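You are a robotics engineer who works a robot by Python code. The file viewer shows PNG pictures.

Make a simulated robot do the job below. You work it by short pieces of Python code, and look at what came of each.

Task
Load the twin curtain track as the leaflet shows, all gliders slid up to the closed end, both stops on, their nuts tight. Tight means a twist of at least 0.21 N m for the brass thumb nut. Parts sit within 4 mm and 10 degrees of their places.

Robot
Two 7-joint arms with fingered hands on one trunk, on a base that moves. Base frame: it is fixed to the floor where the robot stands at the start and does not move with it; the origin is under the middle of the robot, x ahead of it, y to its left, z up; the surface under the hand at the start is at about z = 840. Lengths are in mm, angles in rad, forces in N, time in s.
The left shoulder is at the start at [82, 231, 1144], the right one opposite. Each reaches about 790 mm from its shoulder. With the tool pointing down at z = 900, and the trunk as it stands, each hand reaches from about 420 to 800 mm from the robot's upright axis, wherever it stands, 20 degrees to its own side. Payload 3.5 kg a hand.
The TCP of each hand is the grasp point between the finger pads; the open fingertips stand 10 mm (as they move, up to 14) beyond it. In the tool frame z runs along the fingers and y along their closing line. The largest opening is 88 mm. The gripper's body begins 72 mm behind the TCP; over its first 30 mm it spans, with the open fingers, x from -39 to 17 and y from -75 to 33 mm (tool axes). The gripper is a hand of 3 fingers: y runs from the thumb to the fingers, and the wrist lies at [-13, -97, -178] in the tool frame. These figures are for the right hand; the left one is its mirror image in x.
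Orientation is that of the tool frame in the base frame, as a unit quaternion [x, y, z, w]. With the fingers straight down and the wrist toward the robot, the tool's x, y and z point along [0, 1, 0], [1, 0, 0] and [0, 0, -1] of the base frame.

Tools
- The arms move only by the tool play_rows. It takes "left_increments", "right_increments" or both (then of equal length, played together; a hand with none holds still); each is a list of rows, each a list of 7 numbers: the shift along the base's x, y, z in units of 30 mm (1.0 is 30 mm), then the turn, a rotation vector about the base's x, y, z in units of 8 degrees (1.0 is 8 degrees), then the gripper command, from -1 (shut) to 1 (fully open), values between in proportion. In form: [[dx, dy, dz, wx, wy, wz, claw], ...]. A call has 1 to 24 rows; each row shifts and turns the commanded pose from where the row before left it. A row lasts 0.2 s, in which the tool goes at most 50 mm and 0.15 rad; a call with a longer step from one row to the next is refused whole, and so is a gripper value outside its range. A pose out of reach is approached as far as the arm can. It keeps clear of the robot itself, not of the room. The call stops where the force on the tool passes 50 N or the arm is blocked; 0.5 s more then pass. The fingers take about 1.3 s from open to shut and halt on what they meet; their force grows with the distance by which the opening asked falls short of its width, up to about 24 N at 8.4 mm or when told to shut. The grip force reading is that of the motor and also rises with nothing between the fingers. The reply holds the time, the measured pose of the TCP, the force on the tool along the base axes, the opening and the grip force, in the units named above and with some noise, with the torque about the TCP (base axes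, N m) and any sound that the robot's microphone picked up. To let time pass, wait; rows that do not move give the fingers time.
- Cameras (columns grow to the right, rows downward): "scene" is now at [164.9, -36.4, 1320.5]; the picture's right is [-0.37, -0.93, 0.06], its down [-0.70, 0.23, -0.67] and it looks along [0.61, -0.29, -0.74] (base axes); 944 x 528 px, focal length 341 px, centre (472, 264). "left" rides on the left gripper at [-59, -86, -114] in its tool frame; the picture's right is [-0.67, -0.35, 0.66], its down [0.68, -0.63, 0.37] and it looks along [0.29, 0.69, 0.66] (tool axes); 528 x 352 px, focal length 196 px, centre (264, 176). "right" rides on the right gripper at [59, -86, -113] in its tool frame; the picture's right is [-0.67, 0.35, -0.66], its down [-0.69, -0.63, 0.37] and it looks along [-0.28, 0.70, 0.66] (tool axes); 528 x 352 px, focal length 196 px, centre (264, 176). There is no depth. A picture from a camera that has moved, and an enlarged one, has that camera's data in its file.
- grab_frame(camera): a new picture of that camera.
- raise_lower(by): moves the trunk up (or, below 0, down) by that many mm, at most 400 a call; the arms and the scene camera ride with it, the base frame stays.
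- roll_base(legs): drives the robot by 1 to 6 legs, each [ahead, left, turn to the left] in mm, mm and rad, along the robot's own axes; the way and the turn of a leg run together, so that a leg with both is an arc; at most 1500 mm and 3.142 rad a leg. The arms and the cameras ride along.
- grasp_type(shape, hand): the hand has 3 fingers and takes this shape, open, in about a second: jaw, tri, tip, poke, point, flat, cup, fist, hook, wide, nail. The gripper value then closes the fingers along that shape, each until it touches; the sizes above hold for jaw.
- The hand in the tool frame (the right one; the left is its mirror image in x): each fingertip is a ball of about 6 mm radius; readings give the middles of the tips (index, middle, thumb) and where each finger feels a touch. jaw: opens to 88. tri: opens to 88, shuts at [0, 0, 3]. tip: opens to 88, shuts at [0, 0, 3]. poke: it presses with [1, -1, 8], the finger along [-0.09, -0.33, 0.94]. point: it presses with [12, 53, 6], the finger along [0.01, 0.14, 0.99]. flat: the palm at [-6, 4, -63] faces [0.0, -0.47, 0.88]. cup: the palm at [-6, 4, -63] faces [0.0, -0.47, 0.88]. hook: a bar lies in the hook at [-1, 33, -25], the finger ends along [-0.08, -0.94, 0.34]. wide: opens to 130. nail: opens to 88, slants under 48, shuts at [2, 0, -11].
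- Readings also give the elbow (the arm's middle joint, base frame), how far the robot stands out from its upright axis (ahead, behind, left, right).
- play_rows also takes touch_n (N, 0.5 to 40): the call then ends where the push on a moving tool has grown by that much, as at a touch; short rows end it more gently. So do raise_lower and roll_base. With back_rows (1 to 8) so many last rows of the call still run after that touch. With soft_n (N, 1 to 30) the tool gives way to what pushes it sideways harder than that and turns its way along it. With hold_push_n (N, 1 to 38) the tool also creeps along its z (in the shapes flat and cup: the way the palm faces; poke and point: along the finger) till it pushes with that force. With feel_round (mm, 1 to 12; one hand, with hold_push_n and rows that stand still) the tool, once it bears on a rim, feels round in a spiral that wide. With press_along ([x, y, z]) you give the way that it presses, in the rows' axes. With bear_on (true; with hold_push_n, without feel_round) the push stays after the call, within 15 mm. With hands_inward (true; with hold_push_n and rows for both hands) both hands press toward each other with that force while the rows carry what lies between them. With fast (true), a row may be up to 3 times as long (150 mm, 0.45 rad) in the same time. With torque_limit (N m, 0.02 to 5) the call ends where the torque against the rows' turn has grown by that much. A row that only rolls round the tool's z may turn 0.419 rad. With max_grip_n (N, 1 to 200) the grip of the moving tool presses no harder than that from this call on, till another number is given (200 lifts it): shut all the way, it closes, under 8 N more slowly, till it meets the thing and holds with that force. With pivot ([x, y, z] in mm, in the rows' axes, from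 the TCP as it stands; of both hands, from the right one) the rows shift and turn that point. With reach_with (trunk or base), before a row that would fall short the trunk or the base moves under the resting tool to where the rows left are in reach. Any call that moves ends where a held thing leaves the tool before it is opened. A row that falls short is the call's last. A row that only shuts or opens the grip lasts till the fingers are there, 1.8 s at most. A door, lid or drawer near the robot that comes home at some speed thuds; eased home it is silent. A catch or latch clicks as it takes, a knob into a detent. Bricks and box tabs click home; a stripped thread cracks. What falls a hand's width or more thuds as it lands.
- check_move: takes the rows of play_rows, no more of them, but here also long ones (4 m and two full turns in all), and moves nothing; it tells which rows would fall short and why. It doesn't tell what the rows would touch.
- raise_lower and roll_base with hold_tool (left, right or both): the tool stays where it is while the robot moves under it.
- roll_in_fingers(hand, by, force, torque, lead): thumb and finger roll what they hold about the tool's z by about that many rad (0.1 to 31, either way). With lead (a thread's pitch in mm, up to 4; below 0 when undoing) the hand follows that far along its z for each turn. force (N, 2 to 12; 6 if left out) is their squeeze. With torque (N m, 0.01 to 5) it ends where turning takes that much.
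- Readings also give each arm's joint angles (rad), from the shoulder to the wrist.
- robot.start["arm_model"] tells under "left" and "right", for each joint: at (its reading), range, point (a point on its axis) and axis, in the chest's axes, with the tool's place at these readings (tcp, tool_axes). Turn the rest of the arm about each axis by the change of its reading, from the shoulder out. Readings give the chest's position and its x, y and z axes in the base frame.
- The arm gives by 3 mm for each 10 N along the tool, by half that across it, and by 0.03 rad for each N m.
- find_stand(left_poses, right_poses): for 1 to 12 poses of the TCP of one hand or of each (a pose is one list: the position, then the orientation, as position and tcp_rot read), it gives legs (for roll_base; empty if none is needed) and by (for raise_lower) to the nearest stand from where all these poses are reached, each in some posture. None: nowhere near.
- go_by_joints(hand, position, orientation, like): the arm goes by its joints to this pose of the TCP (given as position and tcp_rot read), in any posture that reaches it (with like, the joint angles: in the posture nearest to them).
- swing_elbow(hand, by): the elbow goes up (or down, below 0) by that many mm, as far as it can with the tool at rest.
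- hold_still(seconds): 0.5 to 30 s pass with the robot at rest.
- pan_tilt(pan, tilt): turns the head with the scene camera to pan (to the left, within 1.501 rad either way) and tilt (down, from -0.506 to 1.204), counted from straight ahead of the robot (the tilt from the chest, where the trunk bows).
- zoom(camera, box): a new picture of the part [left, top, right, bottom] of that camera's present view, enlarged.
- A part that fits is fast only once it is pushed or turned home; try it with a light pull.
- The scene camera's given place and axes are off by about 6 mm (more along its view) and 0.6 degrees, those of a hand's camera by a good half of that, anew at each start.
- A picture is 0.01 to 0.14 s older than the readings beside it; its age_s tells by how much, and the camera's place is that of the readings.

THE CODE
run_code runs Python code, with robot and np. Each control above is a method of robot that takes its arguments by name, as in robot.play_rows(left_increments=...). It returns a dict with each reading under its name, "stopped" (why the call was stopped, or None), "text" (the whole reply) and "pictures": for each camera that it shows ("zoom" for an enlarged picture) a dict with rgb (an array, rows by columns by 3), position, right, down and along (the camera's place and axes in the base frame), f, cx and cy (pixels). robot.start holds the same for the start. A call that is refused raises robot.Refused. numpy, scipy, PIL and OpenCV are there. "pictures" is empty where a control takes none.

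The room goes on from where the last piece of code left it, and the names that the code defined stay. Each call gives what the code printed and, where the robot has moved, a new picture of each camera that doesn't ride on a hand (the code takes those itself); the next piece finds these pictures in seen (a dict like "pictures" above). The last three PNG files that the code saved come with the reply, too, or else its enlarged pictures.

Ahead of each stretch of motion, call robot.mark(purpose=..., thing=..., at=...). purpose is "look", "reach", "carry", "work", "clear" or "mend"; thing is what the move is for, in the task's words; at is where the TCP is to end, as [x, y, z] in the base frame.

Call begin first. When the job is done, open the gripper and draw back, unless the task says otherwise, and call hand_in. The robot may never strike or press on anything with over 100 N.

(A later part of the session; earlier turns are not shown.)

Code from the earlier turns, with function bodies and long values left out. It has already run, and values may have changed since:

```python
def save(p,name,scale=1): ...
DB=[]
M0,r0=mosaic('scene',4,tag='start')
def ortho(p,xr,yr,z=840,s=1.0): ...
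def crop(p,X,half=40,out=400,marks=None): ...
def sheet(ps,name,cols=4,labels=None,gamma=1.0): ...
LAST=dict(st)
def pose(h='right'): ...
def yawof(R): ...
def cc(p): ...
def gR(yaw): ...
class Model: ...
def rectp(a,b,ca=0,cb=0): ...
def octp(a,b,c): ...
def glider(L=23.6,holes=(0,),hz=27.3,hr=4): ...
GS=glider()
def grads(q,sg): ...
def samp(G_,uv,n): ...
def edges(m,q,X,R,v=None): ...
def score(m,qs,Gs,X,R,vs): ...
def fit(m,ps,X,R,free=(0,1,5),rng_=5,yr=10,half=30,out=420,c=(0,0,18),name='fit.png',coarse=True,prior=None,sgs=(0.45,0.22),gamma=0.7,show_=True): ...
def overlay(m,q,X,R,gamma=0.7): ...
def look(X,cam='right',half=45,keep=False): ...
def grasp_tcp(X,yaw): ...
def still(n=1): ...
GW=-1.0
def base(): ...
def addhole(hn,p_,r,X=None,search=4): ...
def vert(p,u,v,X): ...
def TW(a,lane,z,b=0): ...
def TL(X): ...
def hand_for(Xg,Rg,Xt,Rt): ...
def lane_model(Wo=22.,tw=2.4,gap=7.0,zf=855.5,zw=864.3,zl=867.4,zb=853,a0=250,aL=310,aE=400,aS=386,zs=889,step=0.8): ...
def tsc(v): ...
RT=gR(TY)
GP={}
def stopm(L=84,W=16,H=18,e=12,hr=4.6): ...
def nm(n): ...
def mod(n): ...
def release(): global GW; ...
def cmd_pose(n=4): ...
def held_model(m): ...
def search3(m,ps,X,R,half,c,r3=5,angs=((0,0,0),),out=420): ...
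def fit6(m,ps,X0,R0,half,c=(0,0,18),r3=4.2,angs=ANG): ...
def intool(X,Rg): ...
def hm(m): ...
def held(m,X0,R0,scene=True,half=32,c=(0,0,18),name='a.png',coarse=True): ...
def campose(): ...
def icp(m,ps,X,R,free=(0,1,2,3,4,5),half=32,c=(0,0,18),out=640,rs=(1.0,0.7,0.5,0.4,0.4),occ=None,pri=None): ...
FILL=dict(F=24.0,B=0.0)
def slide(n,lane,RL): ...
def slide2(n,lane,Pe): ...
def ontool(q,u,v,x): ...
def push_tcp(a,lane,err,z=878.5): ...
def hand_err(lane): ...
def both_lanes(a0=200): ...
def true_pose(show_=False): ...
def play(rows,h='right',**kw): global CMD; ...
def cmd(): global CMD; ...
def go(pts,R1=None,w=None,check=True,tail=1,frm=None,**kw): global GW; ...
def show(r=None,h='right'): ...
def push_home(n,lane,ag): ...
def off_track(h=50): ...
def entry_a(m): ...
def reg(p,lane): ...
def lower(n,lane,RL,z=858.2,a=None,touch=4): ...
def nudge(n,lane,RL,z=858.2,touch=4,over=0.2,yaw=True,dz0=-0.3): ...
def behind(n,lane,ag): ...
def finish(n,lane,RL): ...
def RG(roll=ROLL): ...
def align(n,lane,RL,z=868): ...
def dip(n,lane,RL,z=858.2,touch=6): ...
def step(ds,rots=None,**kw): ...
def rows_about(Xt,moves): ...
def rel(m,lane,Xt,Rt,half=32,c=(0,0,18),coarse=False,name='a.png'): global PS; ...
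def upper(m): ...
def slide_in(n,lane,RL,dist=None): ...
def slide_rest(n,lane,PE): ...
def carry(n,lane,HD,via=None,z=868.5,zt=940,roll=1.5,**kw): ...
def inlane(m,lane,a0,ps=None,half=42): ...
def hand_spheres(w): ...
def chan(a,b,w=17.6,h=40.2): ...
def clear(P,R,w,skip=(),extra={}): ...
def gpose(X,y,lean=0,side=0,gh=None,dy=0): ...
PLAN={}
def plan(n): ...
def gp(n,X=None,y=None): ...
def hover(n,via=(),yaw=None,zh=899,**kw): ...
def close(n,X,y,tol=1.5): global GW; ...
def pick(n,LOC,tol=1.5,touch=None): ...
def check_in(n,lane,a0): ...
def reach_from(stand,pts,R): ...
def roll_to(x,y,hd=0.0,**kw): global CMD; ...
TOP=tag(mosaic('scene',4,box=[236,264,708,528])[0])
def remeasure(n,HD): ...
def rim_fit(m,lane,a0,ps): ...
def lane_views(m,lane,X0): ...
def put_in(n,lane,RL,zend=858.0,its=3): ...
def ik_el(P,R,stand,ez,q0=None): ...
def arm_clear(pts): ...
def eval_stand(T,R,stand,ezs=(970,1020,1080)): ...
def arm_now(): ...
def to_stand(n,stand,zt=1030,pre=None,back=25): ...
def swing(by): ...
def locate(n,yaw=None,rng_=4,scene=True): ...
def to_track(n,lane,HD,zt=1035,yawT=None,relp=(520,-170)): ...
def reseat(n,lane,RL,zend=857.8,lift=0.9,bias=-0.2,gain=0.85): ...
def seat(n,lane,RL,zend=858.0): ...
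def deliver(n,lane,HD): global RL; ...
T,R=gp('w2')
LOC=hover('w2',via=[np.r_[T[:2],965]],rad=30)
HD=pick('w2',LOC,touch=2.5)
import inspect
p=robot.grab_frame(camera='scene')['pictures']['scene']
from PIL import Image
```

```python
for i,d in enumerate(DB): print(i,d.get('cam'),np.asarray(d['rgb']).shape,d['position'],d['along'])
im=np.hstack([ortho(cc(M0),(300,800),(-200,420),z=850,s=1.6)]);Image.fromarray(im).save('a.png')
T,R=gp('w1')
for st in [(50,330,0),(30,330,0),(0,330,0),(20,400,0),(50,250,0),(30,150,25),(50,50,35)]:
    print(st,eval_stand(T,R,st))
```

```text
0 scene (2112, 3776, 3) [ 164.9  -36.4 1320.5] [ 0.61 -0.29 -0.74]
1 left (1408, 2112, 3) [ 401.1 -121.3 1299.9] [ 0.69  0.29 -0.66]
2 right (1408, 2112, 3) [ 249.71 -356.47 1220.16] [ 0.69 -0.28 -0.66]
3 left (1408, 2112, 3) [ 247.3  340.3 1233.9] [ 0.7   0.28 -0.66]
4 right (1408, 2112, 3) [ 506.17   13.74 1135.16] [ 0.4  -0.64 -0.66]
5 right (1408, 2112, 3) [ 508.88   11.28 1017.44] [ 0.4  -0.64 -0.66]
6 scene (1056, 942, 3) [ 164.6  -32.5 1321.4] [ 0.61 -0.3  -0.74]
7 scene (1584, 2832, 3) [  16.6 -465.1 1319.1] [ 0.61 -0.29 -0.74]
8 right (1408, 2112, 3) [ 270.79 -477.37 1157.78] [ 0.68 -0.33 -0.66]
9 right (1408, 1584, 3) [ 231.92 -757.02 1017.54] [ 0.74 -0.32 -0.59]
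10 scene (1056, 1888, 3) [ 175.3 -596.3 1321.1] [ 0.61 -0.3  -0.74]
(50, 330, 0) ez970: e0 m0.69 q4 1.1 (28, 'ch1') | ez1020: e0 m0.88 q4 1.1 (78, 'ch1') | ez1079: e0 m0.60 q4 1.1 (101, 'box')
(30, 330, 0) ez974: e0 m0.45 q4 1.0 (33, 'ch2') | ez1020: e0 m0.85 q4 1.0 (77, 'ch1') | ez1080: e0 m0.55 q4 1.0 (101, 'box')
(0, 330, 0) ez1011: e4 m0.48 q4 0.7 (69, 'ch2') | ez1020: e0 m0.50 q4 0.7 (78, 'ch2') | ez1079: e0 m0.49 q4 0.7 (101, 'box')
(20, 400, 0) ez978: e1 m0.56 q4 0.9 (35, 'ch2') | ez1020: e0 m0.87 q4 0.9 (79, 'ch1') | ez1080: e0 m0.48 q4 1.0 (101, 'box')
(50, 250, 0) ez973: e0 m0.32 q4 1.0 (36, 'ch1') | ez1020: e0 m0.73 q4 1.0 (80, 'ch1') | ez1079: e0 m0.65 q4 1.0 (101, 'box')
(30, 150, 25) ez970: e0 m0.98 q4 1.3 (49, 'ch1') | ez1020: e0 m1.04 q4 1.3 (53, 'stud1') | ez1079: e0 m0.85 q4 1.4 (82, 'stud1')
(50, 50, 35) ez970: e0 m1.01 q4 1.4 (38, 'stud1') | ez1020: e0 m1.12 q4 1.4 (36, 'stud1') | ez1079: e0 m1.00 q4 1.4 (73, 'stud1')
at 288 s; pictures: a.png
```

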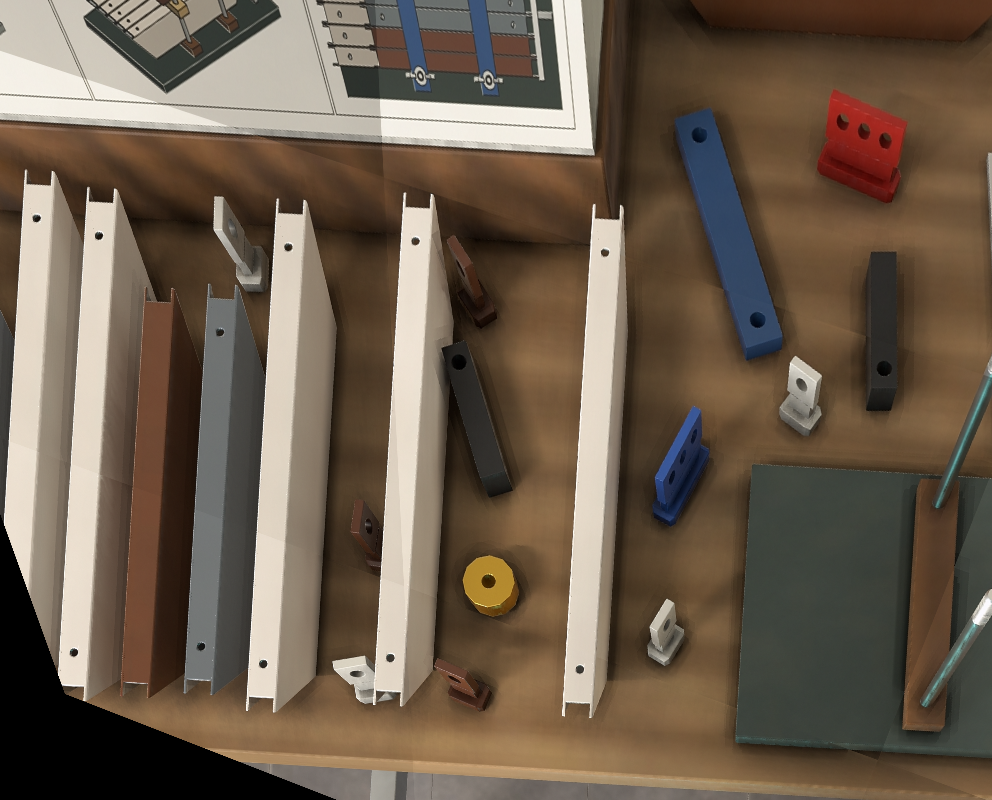

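```python
save(DB[3],'a.png',0.7)
p=robot.grab_frame(camera='left')['pictures']['left'];save(p,'b.png',2)
print(LAST['left_position'],LAST['left_elbow'],LAST['stands out'])
```

```text
[178.7, -57.9, 1118.6] [-178.6, 50.0, 1218.3] [531.0, 233.0, 577.0, 570.0]
at 288 s; pictures: a.png, b.png
```

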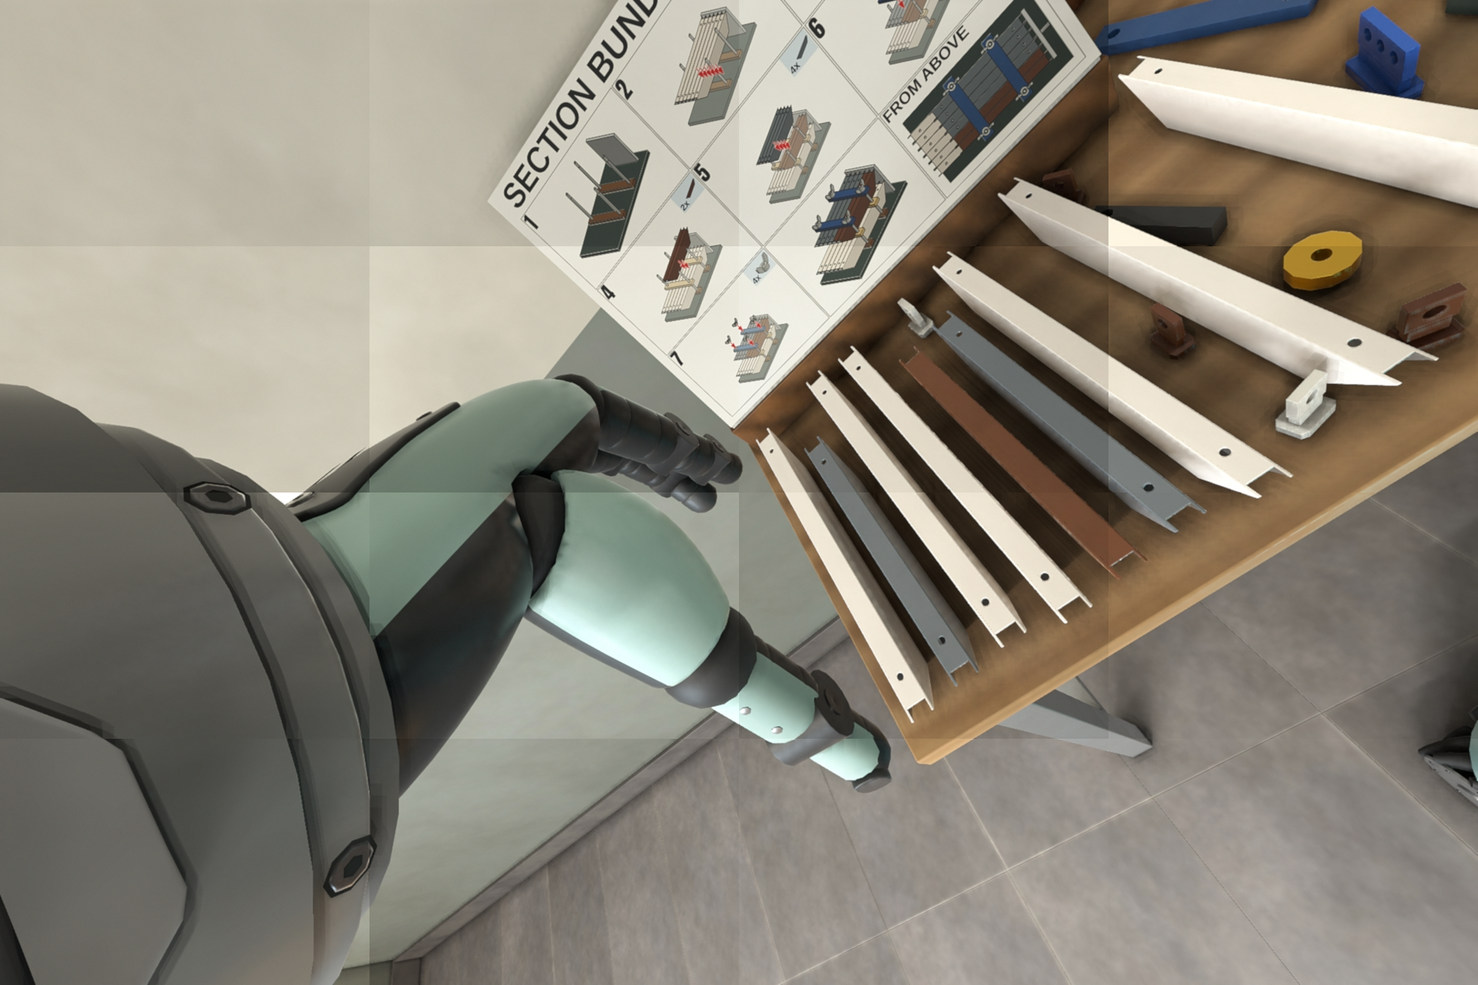

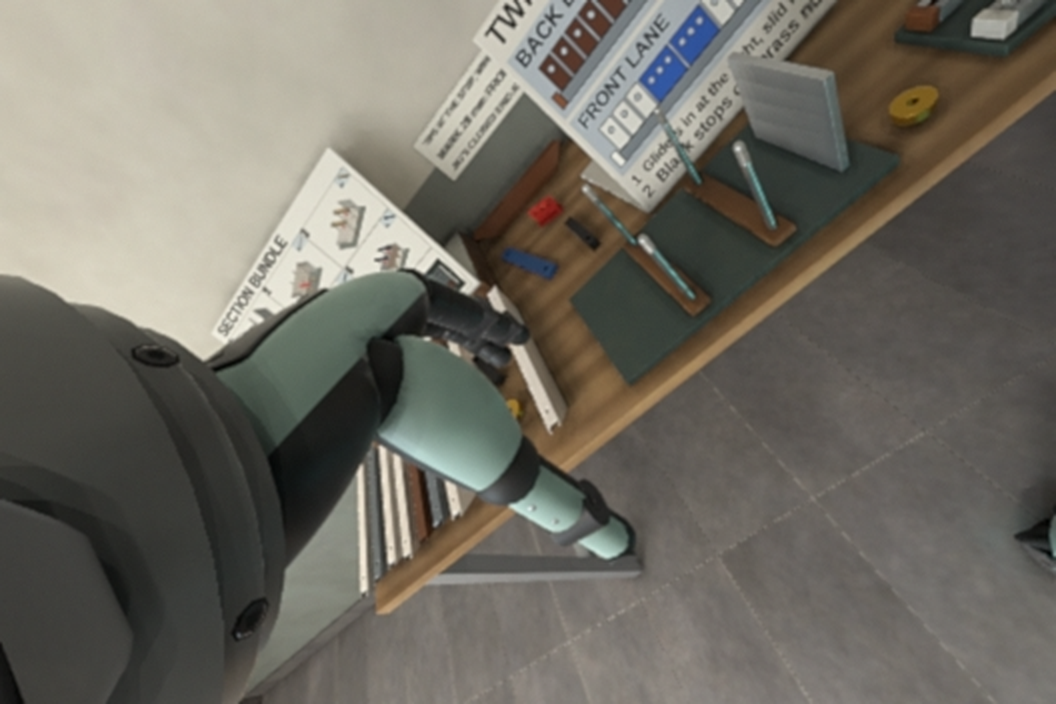

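```python
n='w1';T,R=gp(n)
print(eval_stand(T,R,(45,290,0)))
to_stand(n,(45,290,0),back=0)
print(arm_now())
X=GP[n][0];sheet([crop(look(X+[0,0,18],half=70),X+[0,0,18],65,600)],'b.png',1)
```

```text
ez969: e0 m0.49 q4 1.0 (31, 'ch1') | ez1020: e0 m0.82 q4 1.0 (78, 'ch1') | ez1079: e0 m0.62 q4 1.0 (101, 'box')
t 292.4 stop: - | P [ 430.6 -481.7 1029.3] yaw 87.3 tilt [-0.4 -3. ] F [0.2, -0.4, 0.3] w 12.6 g 0.1
   err [ 0.03  0.75 -0.7 ] rows 20 elbow [216.3, -740.4, 1151.3]
t 296.4 stop: - | P [ 634.9  282.3 1029.4] yaw 88.4 tilt [-0.3 -3.2] F [1.4, 0.7, 0.7] w 12.6 g 0.0
   base [40.3, 297.5, 0.01] elbow [425.4, 15.2, 1148.5] out [657.0, 234.0, 581.0, 355.0]
(158, 'wall')
at 296 s; pictures: scene, b.png
```

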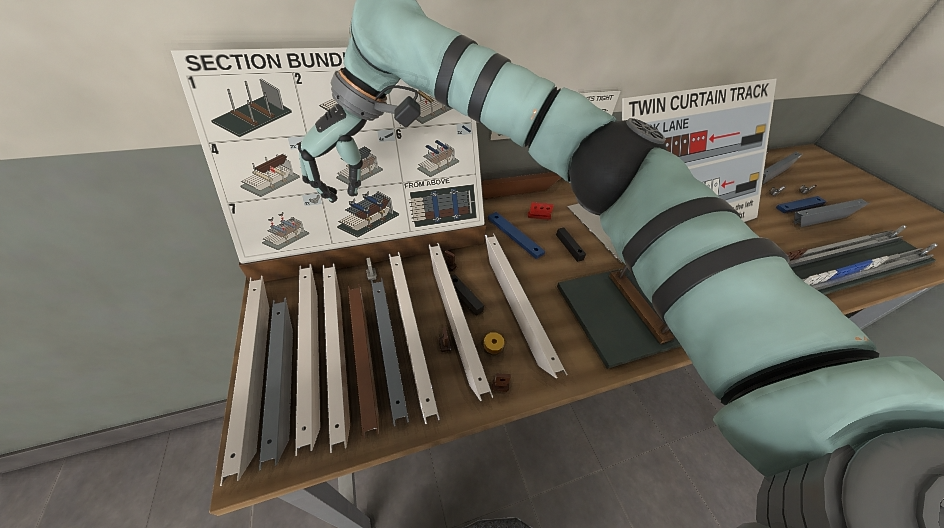

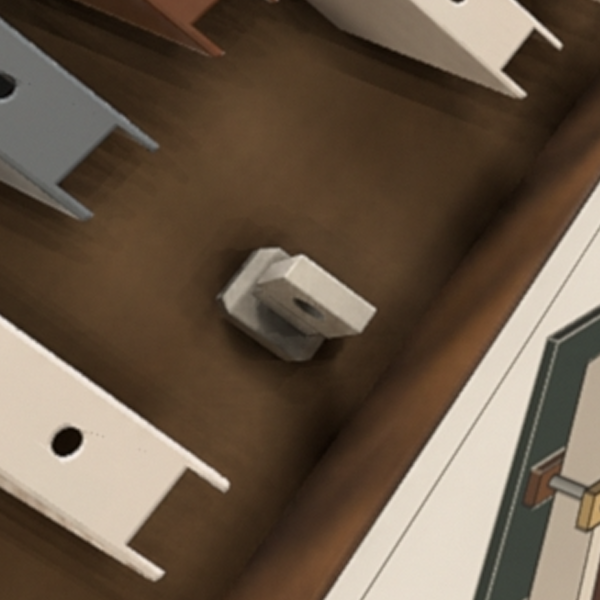

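```python
V1={}
for k,X in dict(b1=GP['b1'][0]+[0,0,18],b2=GP['b2'][0]+[0,0,18],b3=GP['b3'][0]+[0,0,18],s2=np.array([530,117,850.]),n1=np.array([432.4,113,850]),red=GP['red'][0]+[0,0,18],s1=np.array([592,-130,850.])).items():
    V1[k]=(look(X,'scene',half=60),X)
sheet([crop(p,X,55,450) for p,X in V1.values()],'b.png',4,labels=list(V1),gamma=0.7)
T,R=gp(n); LOC=hover(n,via=[np.r_[T[:2],965]],rad=30)
print(LOC,arm_now())
```

```text
clearance (5.7, 'ch3', 50) at hover (16.4, 'box', 21)
t 298.3 stop: - | P [636.6 267.6 897.3] yaw 88.4 tilt [-0.3 -3.2] F [-0.2, -0.4, -0.4] w 12.6 g 0.1
   err [ 0.22  0.69 -1.7 ] rows 8 elbow [417.0, 6.0, 1073.6]
w1 hand  [638.59 266.43 841.  ] from cmd [639.99 268.02 841.  ] 87.8 0.34 0.11 moved [0.43 0.13]
w1 scene [638.82 266.13 841.  ] 86.9 0.45
(array([638.89, 266.72, 841.  ]), np.float64(87.98979283432512), np.float64(0.33689254926163603)) (133, 'ch1')
at 298 s; pictures: scene, b.png, a.png
```

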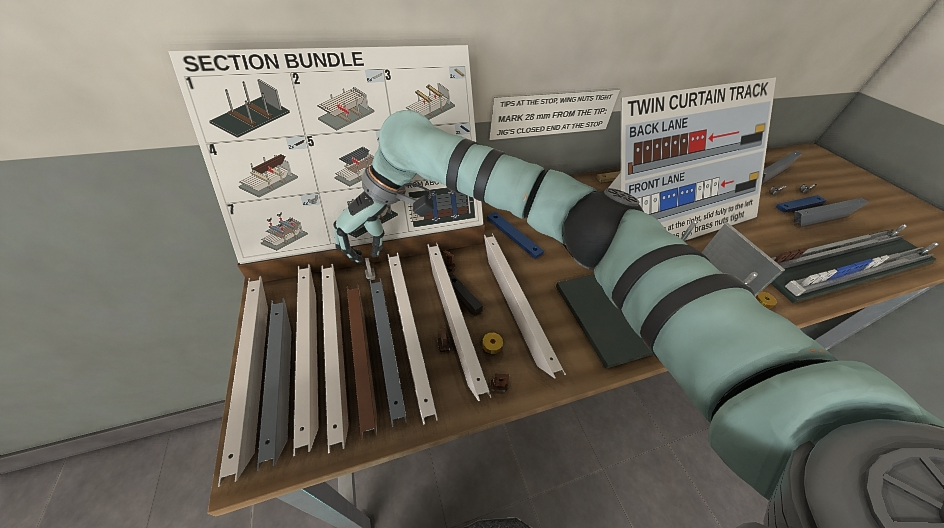

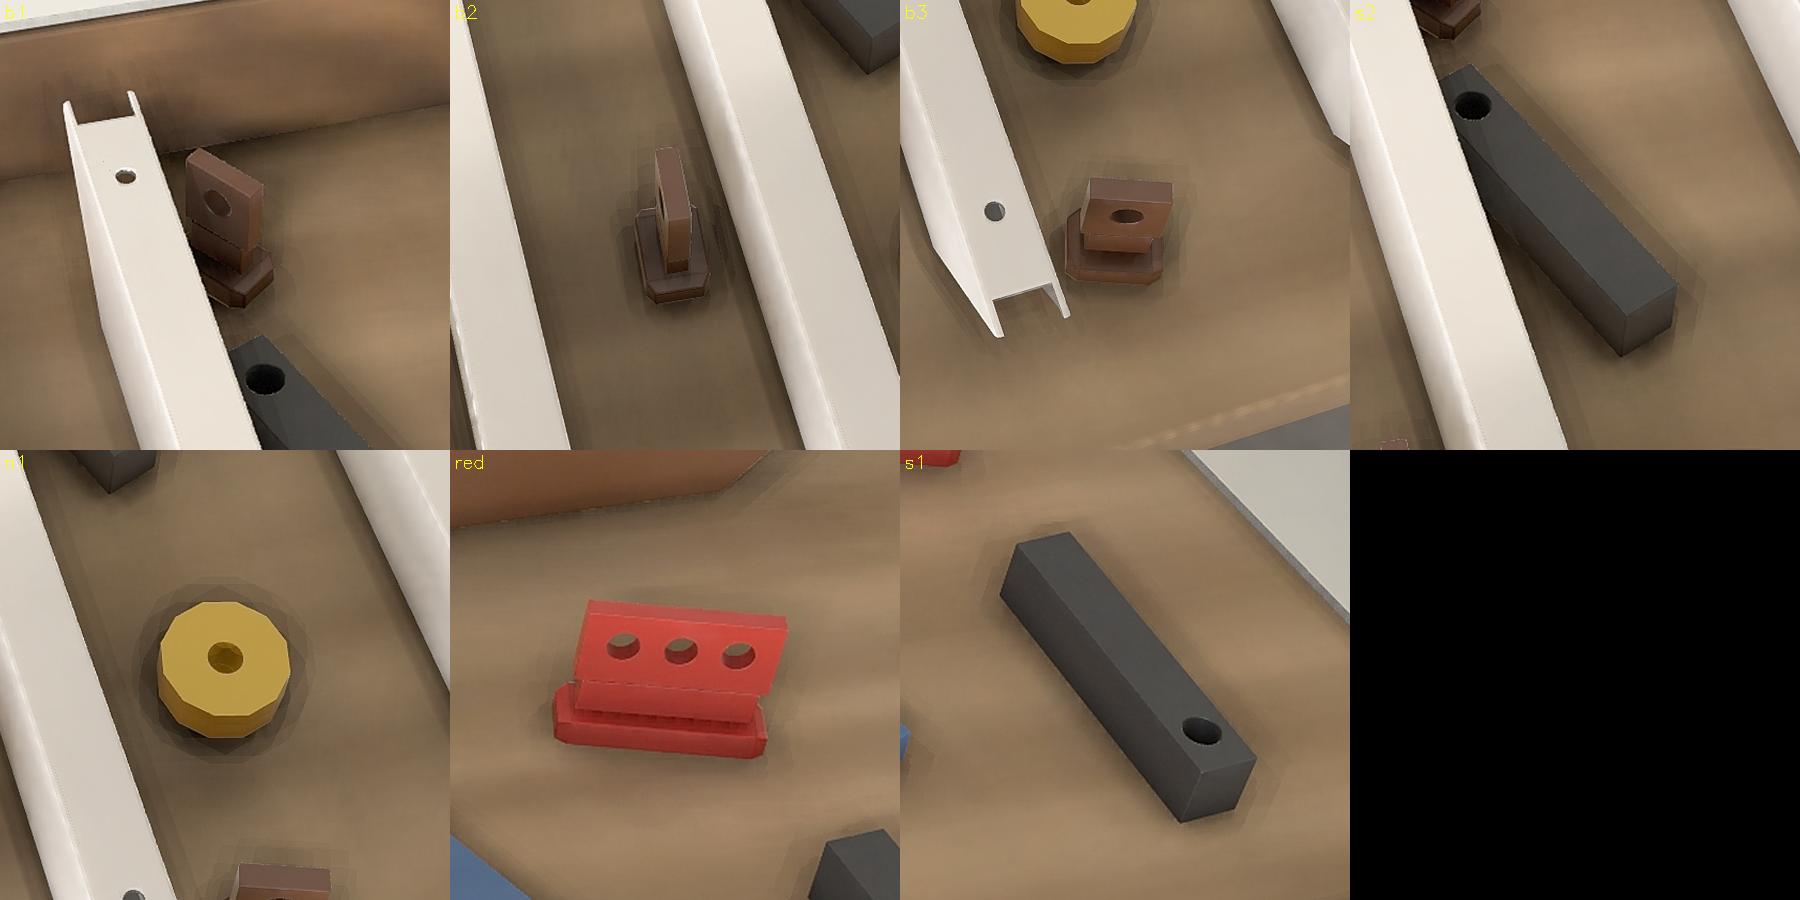

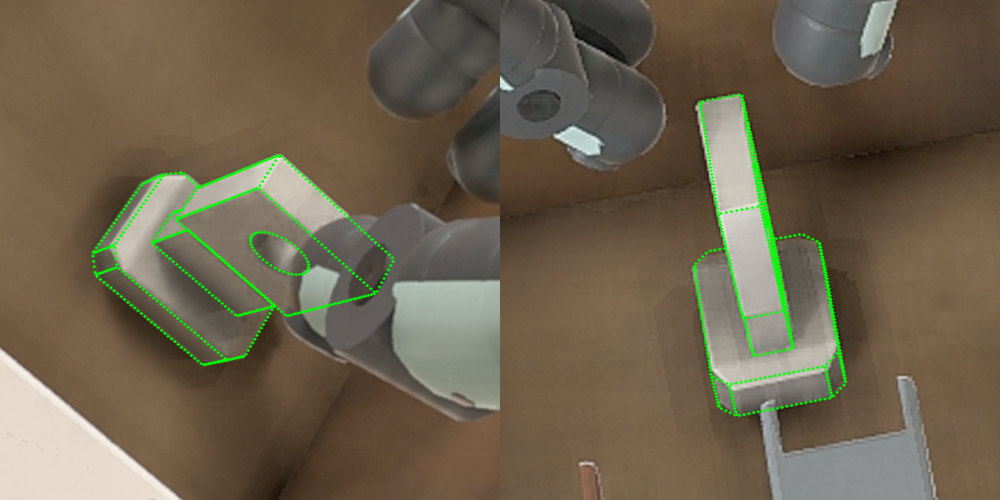

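```python
HD=pick(n,LOC,touch=2.5);print(HD)
```

```text
t 300.1 stop: - | P [636.5 267.2 864.9] yaw 87.9 tilt [-0.2 -2.6] F [0.2, -0.4, 0.1] w 12.6 g 0.0
   err [-0.61 -0.14 -0.07] rows 5 elbow [411.0, 5.0, 1052.5]
off in tool axes [-0.56 -0.14 -1.03] score 0.33
t 301.4 stop: - | P [636.5 267.2 865.3] yaw 87.9 tilt [-0.2 -2.6] F [-0.8, 0.4, 0.1] w 1.2 g 7.5
   > right_mean force: [0.08, -0.22, 0.36]
   > right_touch: [[4.9, 2.1, 2.3], [-9.0, 2.9, 3.0], [-0.7, -2.7, 3.4]]
held, score 0.38
    in tool [-2.84 -1.7  23.73] [-2.9   0.42 -0.07]
(array([-2.84, -1.7 , 23.73]), array([[-1.  , -0.  , -0.01],
       [-0.  ,  1.  ,  0.05],
       [ 0.01,  0.05, -1.  ]]))
at 301 s; pictures: scene, a.png
```

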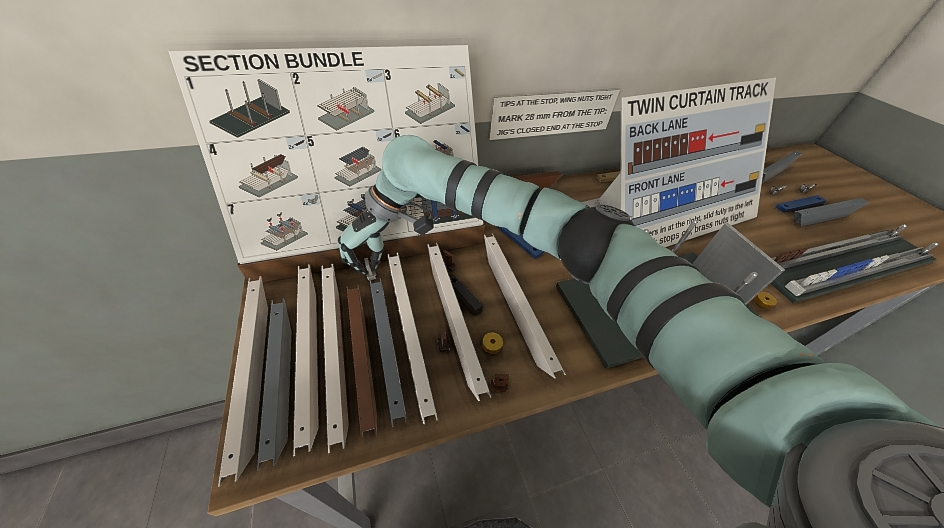

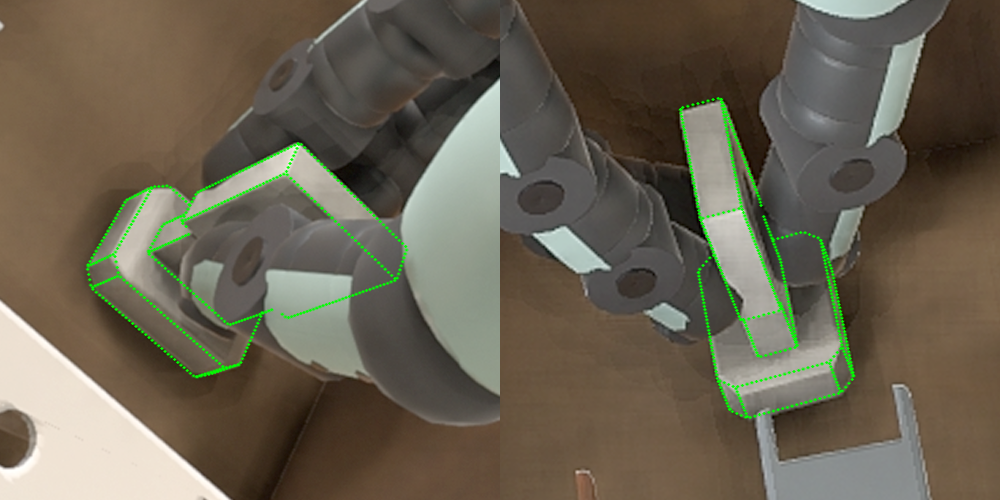

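```python
ok=deliver(n,'F',HD);print(ok,FILL)
```

```text
t 305.7 stop: - | P [ 561.9  130.2 1033.8] yaw -3.1 tilt [-0.3 -0.6] F [0.9, -0.1, -0.4] w 0.8 g 7.6
   > right_touch: [[5.9, 2.3, 4.0], [-7.5, 1.8, 3.1], [1.8, -2.8, 3.3]]
   err [ 0.89 -0.69 -1.2 ] rows 19 elbow [334.9, -135.5, 1219.9]
t 310.5 stop: - | P [ 353.4 -641.3 1034.9] yaw -4.1 tilt [-0.3 -0.4] F [0.4, -0.4, -0.4] w 0.0 g 8.1
   > right_touch: [[5.8, 1.8, 4.2], [-10.4, 1.3, 2.5], [0.4, -4.3, 3.1]]
   base [-168.5, -468.3, -0.009] elbow [122.8, -906.3, 1220.2] out [561.0, 237.0, 578.0, 500.0]
held now [-2.31 -1.75 23.15] [-3.38  0.68  0.9 ] score 0.36
t 313.0 stop: - | P [ 325.8 -808.7  892.4] yaw -4.4 tilt [ 3.5 -0.8] F [-0.3, -0.3, -0.5] w 0.0 g 7.2
   > right_mean force: [0.12, -0.1, -0.08]
   > right_touch: [[5.7, 0.7, 4.2], [-10.1, 1.8, 3.3], [0.7, -3.0, 3.4]]
   err [-1.4  -0.67  0.72] rows 10 elbow [15.5, -985.7, 1172.1]
lane shift hand [-1.13  0.2 ] scene [0.21 0.1 ] | part a,b,z [332.06  -2.35 869.5 ] rot [ 1.59 -0.7   2.31] score 0.35 rms 0.12
    in tool [-2.7  -2.79 22.8 ] [-1.97 -0.07  3.33]
t 313.8 stop: - | P [ 328.7 -808.6  887.8] yaw -6.9 tilt [ 3.3 -1. ] F [0.4, -0.3, 0.3] w 0.0 g 8.0
   > right_touch: [[5.9, 1.4, 4.2], [-10.0, 2.4, 3.2], [0.7, -4.4, 3.9]]
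lane shift hand [-0.38  0.7 ] scene [0.34 0.15] | part a,b,z [330.8   -0.03 866.68] rot [ 1.96 -0.93 -0.44] score 0.32 rms 0.12
    in tool [-1.79 -3.12 20.99] [-1.44 -0.18  3.02]
t 314.9 stop: stopped in row 3 (right hand): the force on the tool changed by as much as was asked; the  | P [ 327.9 -808.   887.5] yaw -6.9 tilt [ 3.3 -1. ] F [-0.3, 0.1, 0.8] w 0.0 g 7.4
   > right_touch: [[5.3, 0.1, 3.9], [-10.5, 1.8, 2.8], [1.8, -4.3, 3.3]]
at rim [330.4    1.82 864.48] [4.58 0.78 0.62] 0.55
    in tool [-1.75 -0.55 23.04] [1.13 1.64 4.01]
t 316.4 stop: stopped in row 5 (right hand): the force on the tool changed by as much as was asked; the  | P [ 326.3 -808.3  884.9] yaw -6.9 tilt [ 3.3 -1.1] F [-0.9, -0.9, 1.4] w 0.0 g 7.1
   > right_touch: [[5.8, 1.9, 3.0], [-9.8, 2.1, 3.0], [0.3, -4.7, 3.5]]
at rim [330.58   0.26 864.23] [7.11 1.19 1.59] 0.53
    in tool [-1.53 -0.39 20.71] [3.73 2.24 4.94]
t 317.9 stop: stopped in row 5 (right hand): the force on the tool changed by as much as was asked; the  | P [ 327.  -808.4  883. ] yaw -6.9 tilt [ 3.3 -1. ] F [0.4, 0.8, -0.6] w 1.3 g 7.5
   > right_touch: [[4.3, 1.7, 3.1], [-10.5, 1.8, 2.3], [0.7, -3.8, 1.0]]
at rim [331.23   0.83 861.23] [ 2.99  1.49 -1.03] 0.51
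    in tool [-2.14 -0.58 21.8 ] [-0.49  2.26  2.35]
seated False [1.246, 1.623, -1.37, 2.169, 1.035, -1.047, 1.641]
None {'F': 222.5, 'B': 72.0}
at 318 s; pictures: scene, b.png, a.png
```

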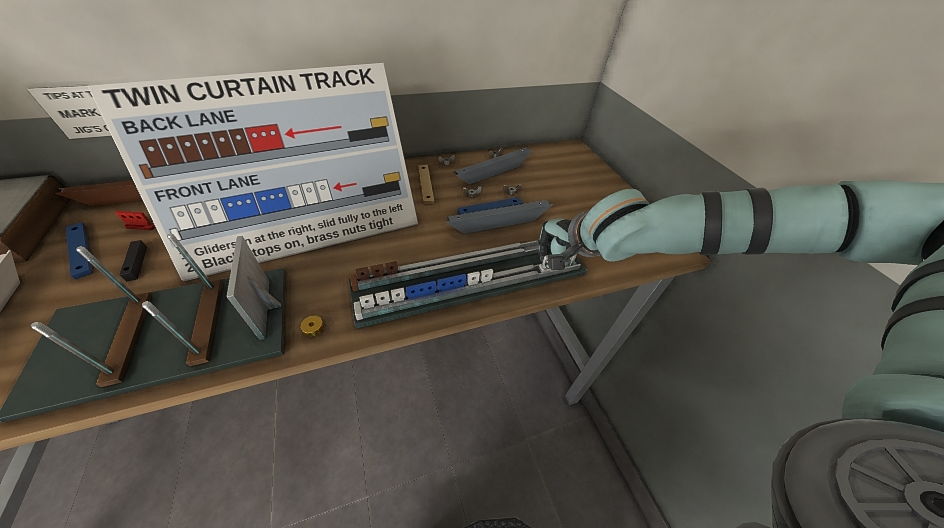

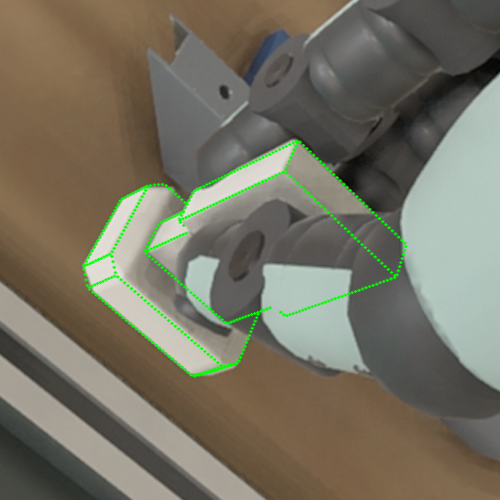

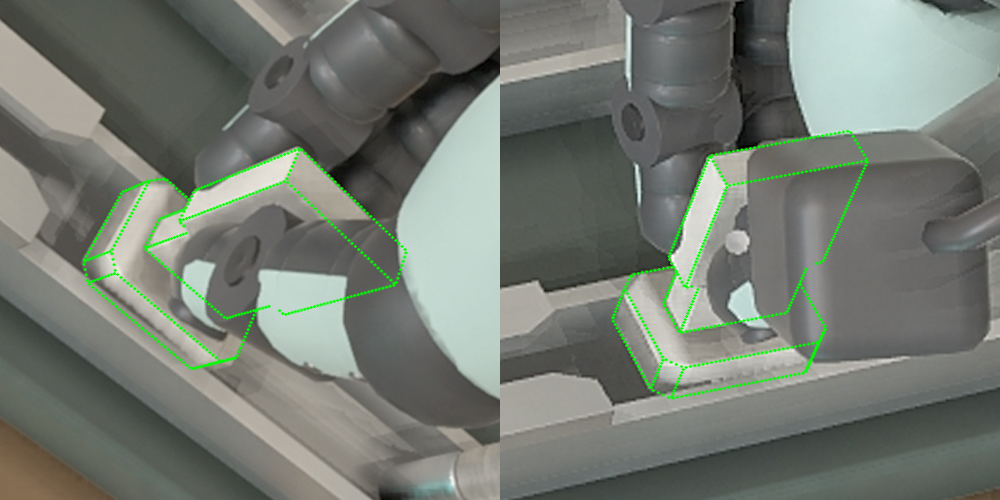

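```python
robot.mark(purpose='carry',thing='white glider into the front lane',at=TW(331,'F',880).tolist())
r=step([[0,-0.3,-1.6],[0,-0.1,-1.6]],touch_n=5);RL=check_in(n,'F',331.2)
```

```text
t 318.7 stop: - | P [ 325.5 -808.6  881.1] yaw -6.9 tilt [ 3.3 -1. ] F [-0.3, 0.0, 0.3] w 1.7 g 8.0
   > right_touch: [[5.3, 1.6, 2.6], [-10.3, 2.5, 3.5], [-0.2, -3.0, 2.0]]
in lane [  0.24 331.2   -0.6  860.1    4.  ] -> [331.03  -0.64 860.05] [ 3.85  0.8  -0.33] rms 0.12
    in tool [-1.67 -0.55 21.08] [0.39 1.61 3.07]
at 319 s; pictures: scene, a.png
```

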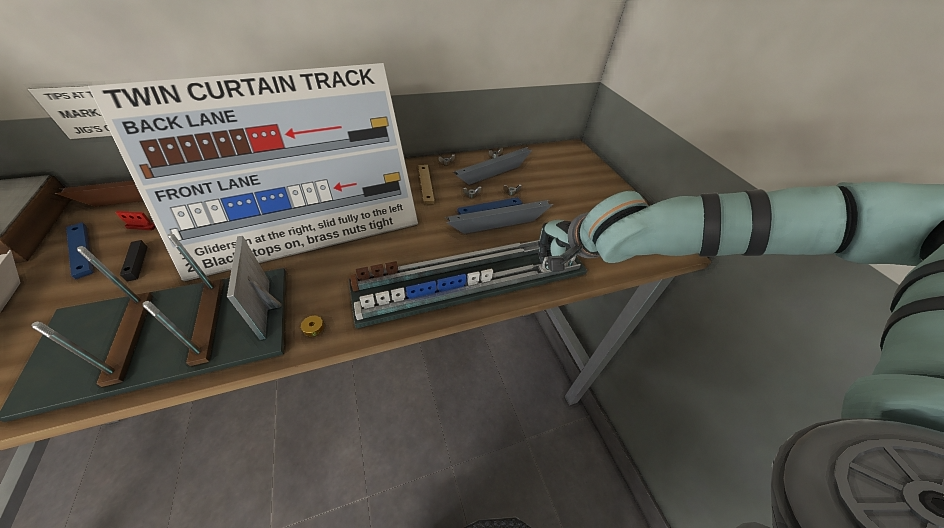

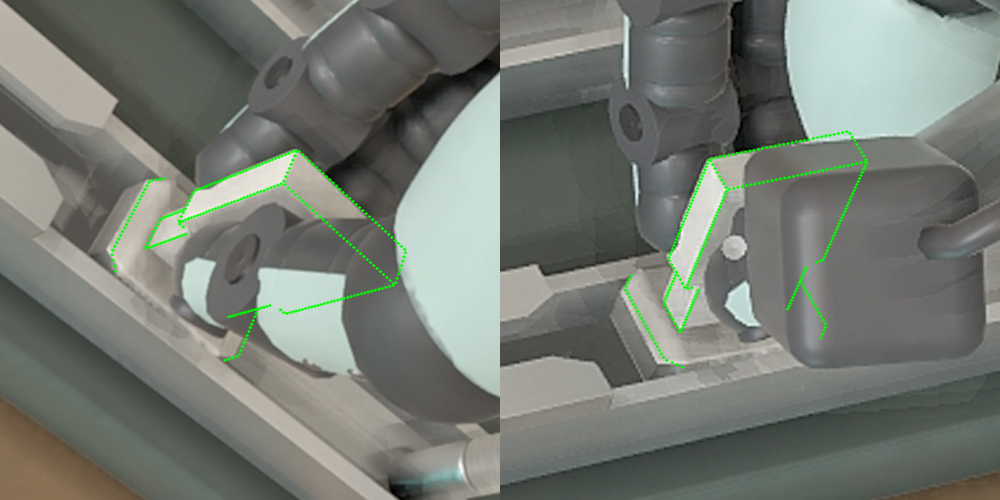

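```python
r=play([[*(RT@[0,0.1,-1.8]/30),0,0,0,GW]],touch_n=5)
ok=finish(n,'F',RL);print(ok,FILL)
```

```text
t 319.2 stop: - | P [ 327.  -808.2  880.4] yaw -6.9 tilt [ 3.3 -1.1] F [0.7, 0.5, 0.1] w 1.7 g 7.3
   > right_touch: [[4.8, 1.9, 2.9], [-10.1, 1.8, 2.7], [1.4, -3.1, 1.6]]
t 320.5 stop: - | P [ 325.3 -809.2  880.1] yaw -6.9 tilt [ 3.3 -1.1] F [0.8, 0.5, 0.0] w 14.9 g 0.0
   > right_mean force: [0.01, -0.01, 0.27]
t 321.9 stop: - | P [ 310.1 -835.3  882. ] yaw -3.4 tilt [0.4 4.9] F [0.3, 0.1, 0.0] w 14.9 g 0.0
   err [-1.18 -1.14  0.93] rows 5 elbow [-12.6, -991.7, 1182.3]
stands at [330.57  -1.78 856.9 ] 0.44
t 324.1 stop: - | P [ 312.8 -798.7  881.8] yaw -3.4 tilt [0.4 4.9] F [-0.9, 0.4, -1.1] w 14.9 g 0.1
   err [-0.68 -1.    0.73] rows 9 elbow [7.8, -989.0, 1173.1]
t 325.3 stop: - | P [ 315.4 -740.7  882.6] yaw -3.4 tilt [0.4 4.9] F [0.4, -0.8, -0.7] w 14.9 g 0.0
   err [-1.6  -1.4   1.53] rows 4 elbow [45.9, -978.7, 1151.6]
t 326.8 stop: stopped in row 5 (right hand): the force on the tool changed by as much as was asked; the  | P [ 315.3 -732.1  881.8] yaw -3.4 tilt [0.4 4.9] F [-0.3, -1.1, 0.1] w 15.9 g 0.0
   > right_touch: [[10.4, 15.2, 3.7], -, -]
   err [-2.36 -3.78  0.73] rows 5 elbow [49.8, -974.7, 1149.7]
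ball at [248.3   -1.83 879.25] expected 250.4
True {'F': 246.5, 'B': 72.0}
at 327 s; pictures: scene, b.png, a.png
```

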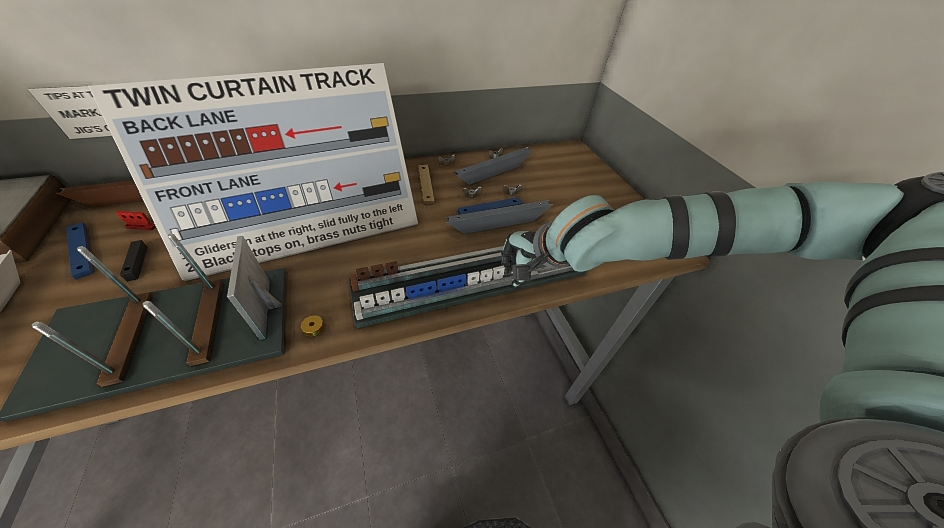

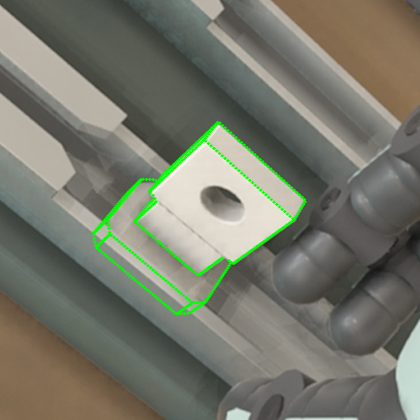

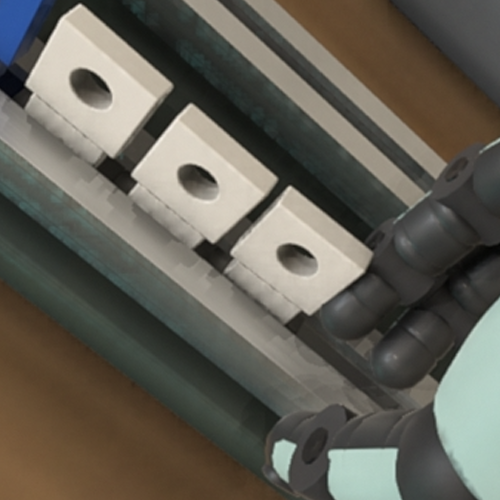

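```python
ov=[]
for k in ['b1','b2','b3','red']:
    X0,y0=GP[k];m=mod(k);h=32 if m is GS else 42
    X,R,sc,o=fit(m,[V1[k][0]],X0,gR(y0),rng_=4,yr=6,half=h,show_=False,out=450)
    X,R,rms,o=icp(m,[V1[k][0]],X,R,free=(0,1,5),half=h);print(k,X,yawof(R),sc,rms,X-X0);ov+=o
sheet(ov,'a.png',4,gamma=0.7)
T,R=gp('b3');print(plan('b3'),clear(T,R,17),clear(T,R,14))
for st in [(-180,250,0),(-150,280,0),(-160,200,0)]: print(st,eval_stand(T,R,st,ezs=(1020,1080,1150)))
```

```text
b1 [616.69 124.4  841.  ] -57.82708873829364 0.2856541950053998 0.10744810765016131 [0.86 0.24 0.  ]
b2 [460.51 184.77 841.  ] -98.72745290255057 0.32746855495034183 0.11418545265774623 [1.23 0.38 0.  ]
b3 [370.28 129.49 841.  ] -23.571761424247185 0.2870774211986509 0.11900883209648291 [0.9  0.55 0.  ]
red [ 699.94 -117.13  841.  ] -24.01549545455854 0.30045143447913114 0.1137778581778587 [0.62 0.51 0.  ]
{'lean': 0, 'side': 0, 'gh': 24, 'w': 17, 'sh': 0} (6.8, 'ch2', 50) (7.1, 'ch2', 50)
(-180, 250, 0) ez1020: e0 m0.70 q4 1.8 (117, 'table') | ez1080: e0 m0.66 q4 1.8 (120, 'ch2') | ez1149: e0 m0.60 q4 1.8 (120, 'ch2')
(-150, 280, 0) ez1020: e0 m0.53 q4 2.0 (117, 'table') | ez1079: e0 m0.53 q4 2.0 (120, 'ch2') | ez1150: e0 m0.53 q4 2.0 (120, 'ch2')
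(-160, 200, 0) ez1020: e0 m0.55 q4 1.8 (116, 'stud2') | ez1079: e0 m0.50 q4 1.8 (120, 'ch2') | ez1150: e0 m0.46 q4 1.8 (120, 'ch2')
at 327 s; pictures: a.png
```

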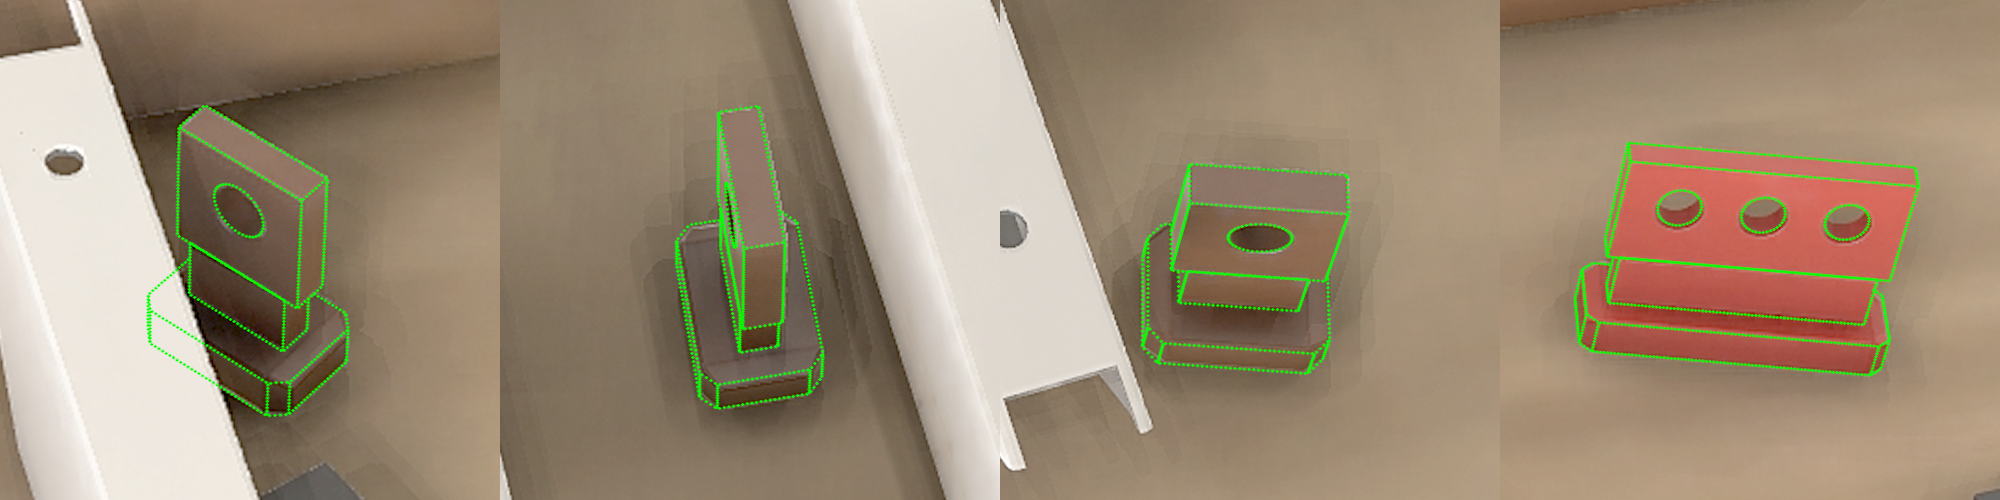

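```python
n='b3';GP[n]=(np.array([369.8,129.2,841.]),-23.0);PLAN[n]=dict(w=15)
to_stand(n,(-180,240,0),back=0)
V2={}
for k in ('b1','b2','s2','n1'):
    X=V1[k][1];V2[k]=(look(X,'right',half=60),X)
sheet([crop(p,X,55,450) for p,X in V2.values()],'b.png',4,labels=list(V2),gamma=0.7)
T,R=gp(n); LOC=hover(n,via=[np.r_[T[:2],965]],rad=30)
print(LOC,arm_now())
```

```text
t 329.3 stop: - | P [ 379.8 -584.1 1030.1] yaw -23.2 tilt [-0.2  0.1] F [0.2, 0.9, 0.1] w 14.9 g 0.0
   err [-1.57 -1.65  0.1 ] rows 10 elbow [178.0, -825.2, 1222.7]
t 333.6 stop: - | P [ 374.3  117.3 1029.7] yaw -23.7 tilt [-0.2  0.3] F [1.1, 0.2, 1.0] w 14.9 g 0.1
   base [-172.3, 234.3, -0.013] elbow [170.8, -124.1, 1226.4] out [587.0, 237.0, 579.0, 416.0]
clearance (6.5, 'ch2', 50) at hover (16.1, 'ch2', 42)
t 335.7 stop: - | P [371.3 130.  898.9] yaw -23.3 tilt [-0.  -0.2] F [0.1, 0.0, 0.1] w 14.9 g 0.1
   err [ 0.43 -0.7  -0.1 ] rows 8 elbow [193.4, -106.4, 1147.6]
b3 hand  [369.89 129.95 841.  ] from cmd [370.15 129.26 841.  ] -22.5 0.25 0.10 moved [0.09 0.75]
b3 scene [370.28 128.98 841.  ] -23.6 0.28
(array([370.03, 129.35, 841.  ]), np.float64(-22.72801015425578), np.float64(0.24635588547231374)) (154, 'ch2')
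at 336 s; pictures: scene, b.png, a.png
```

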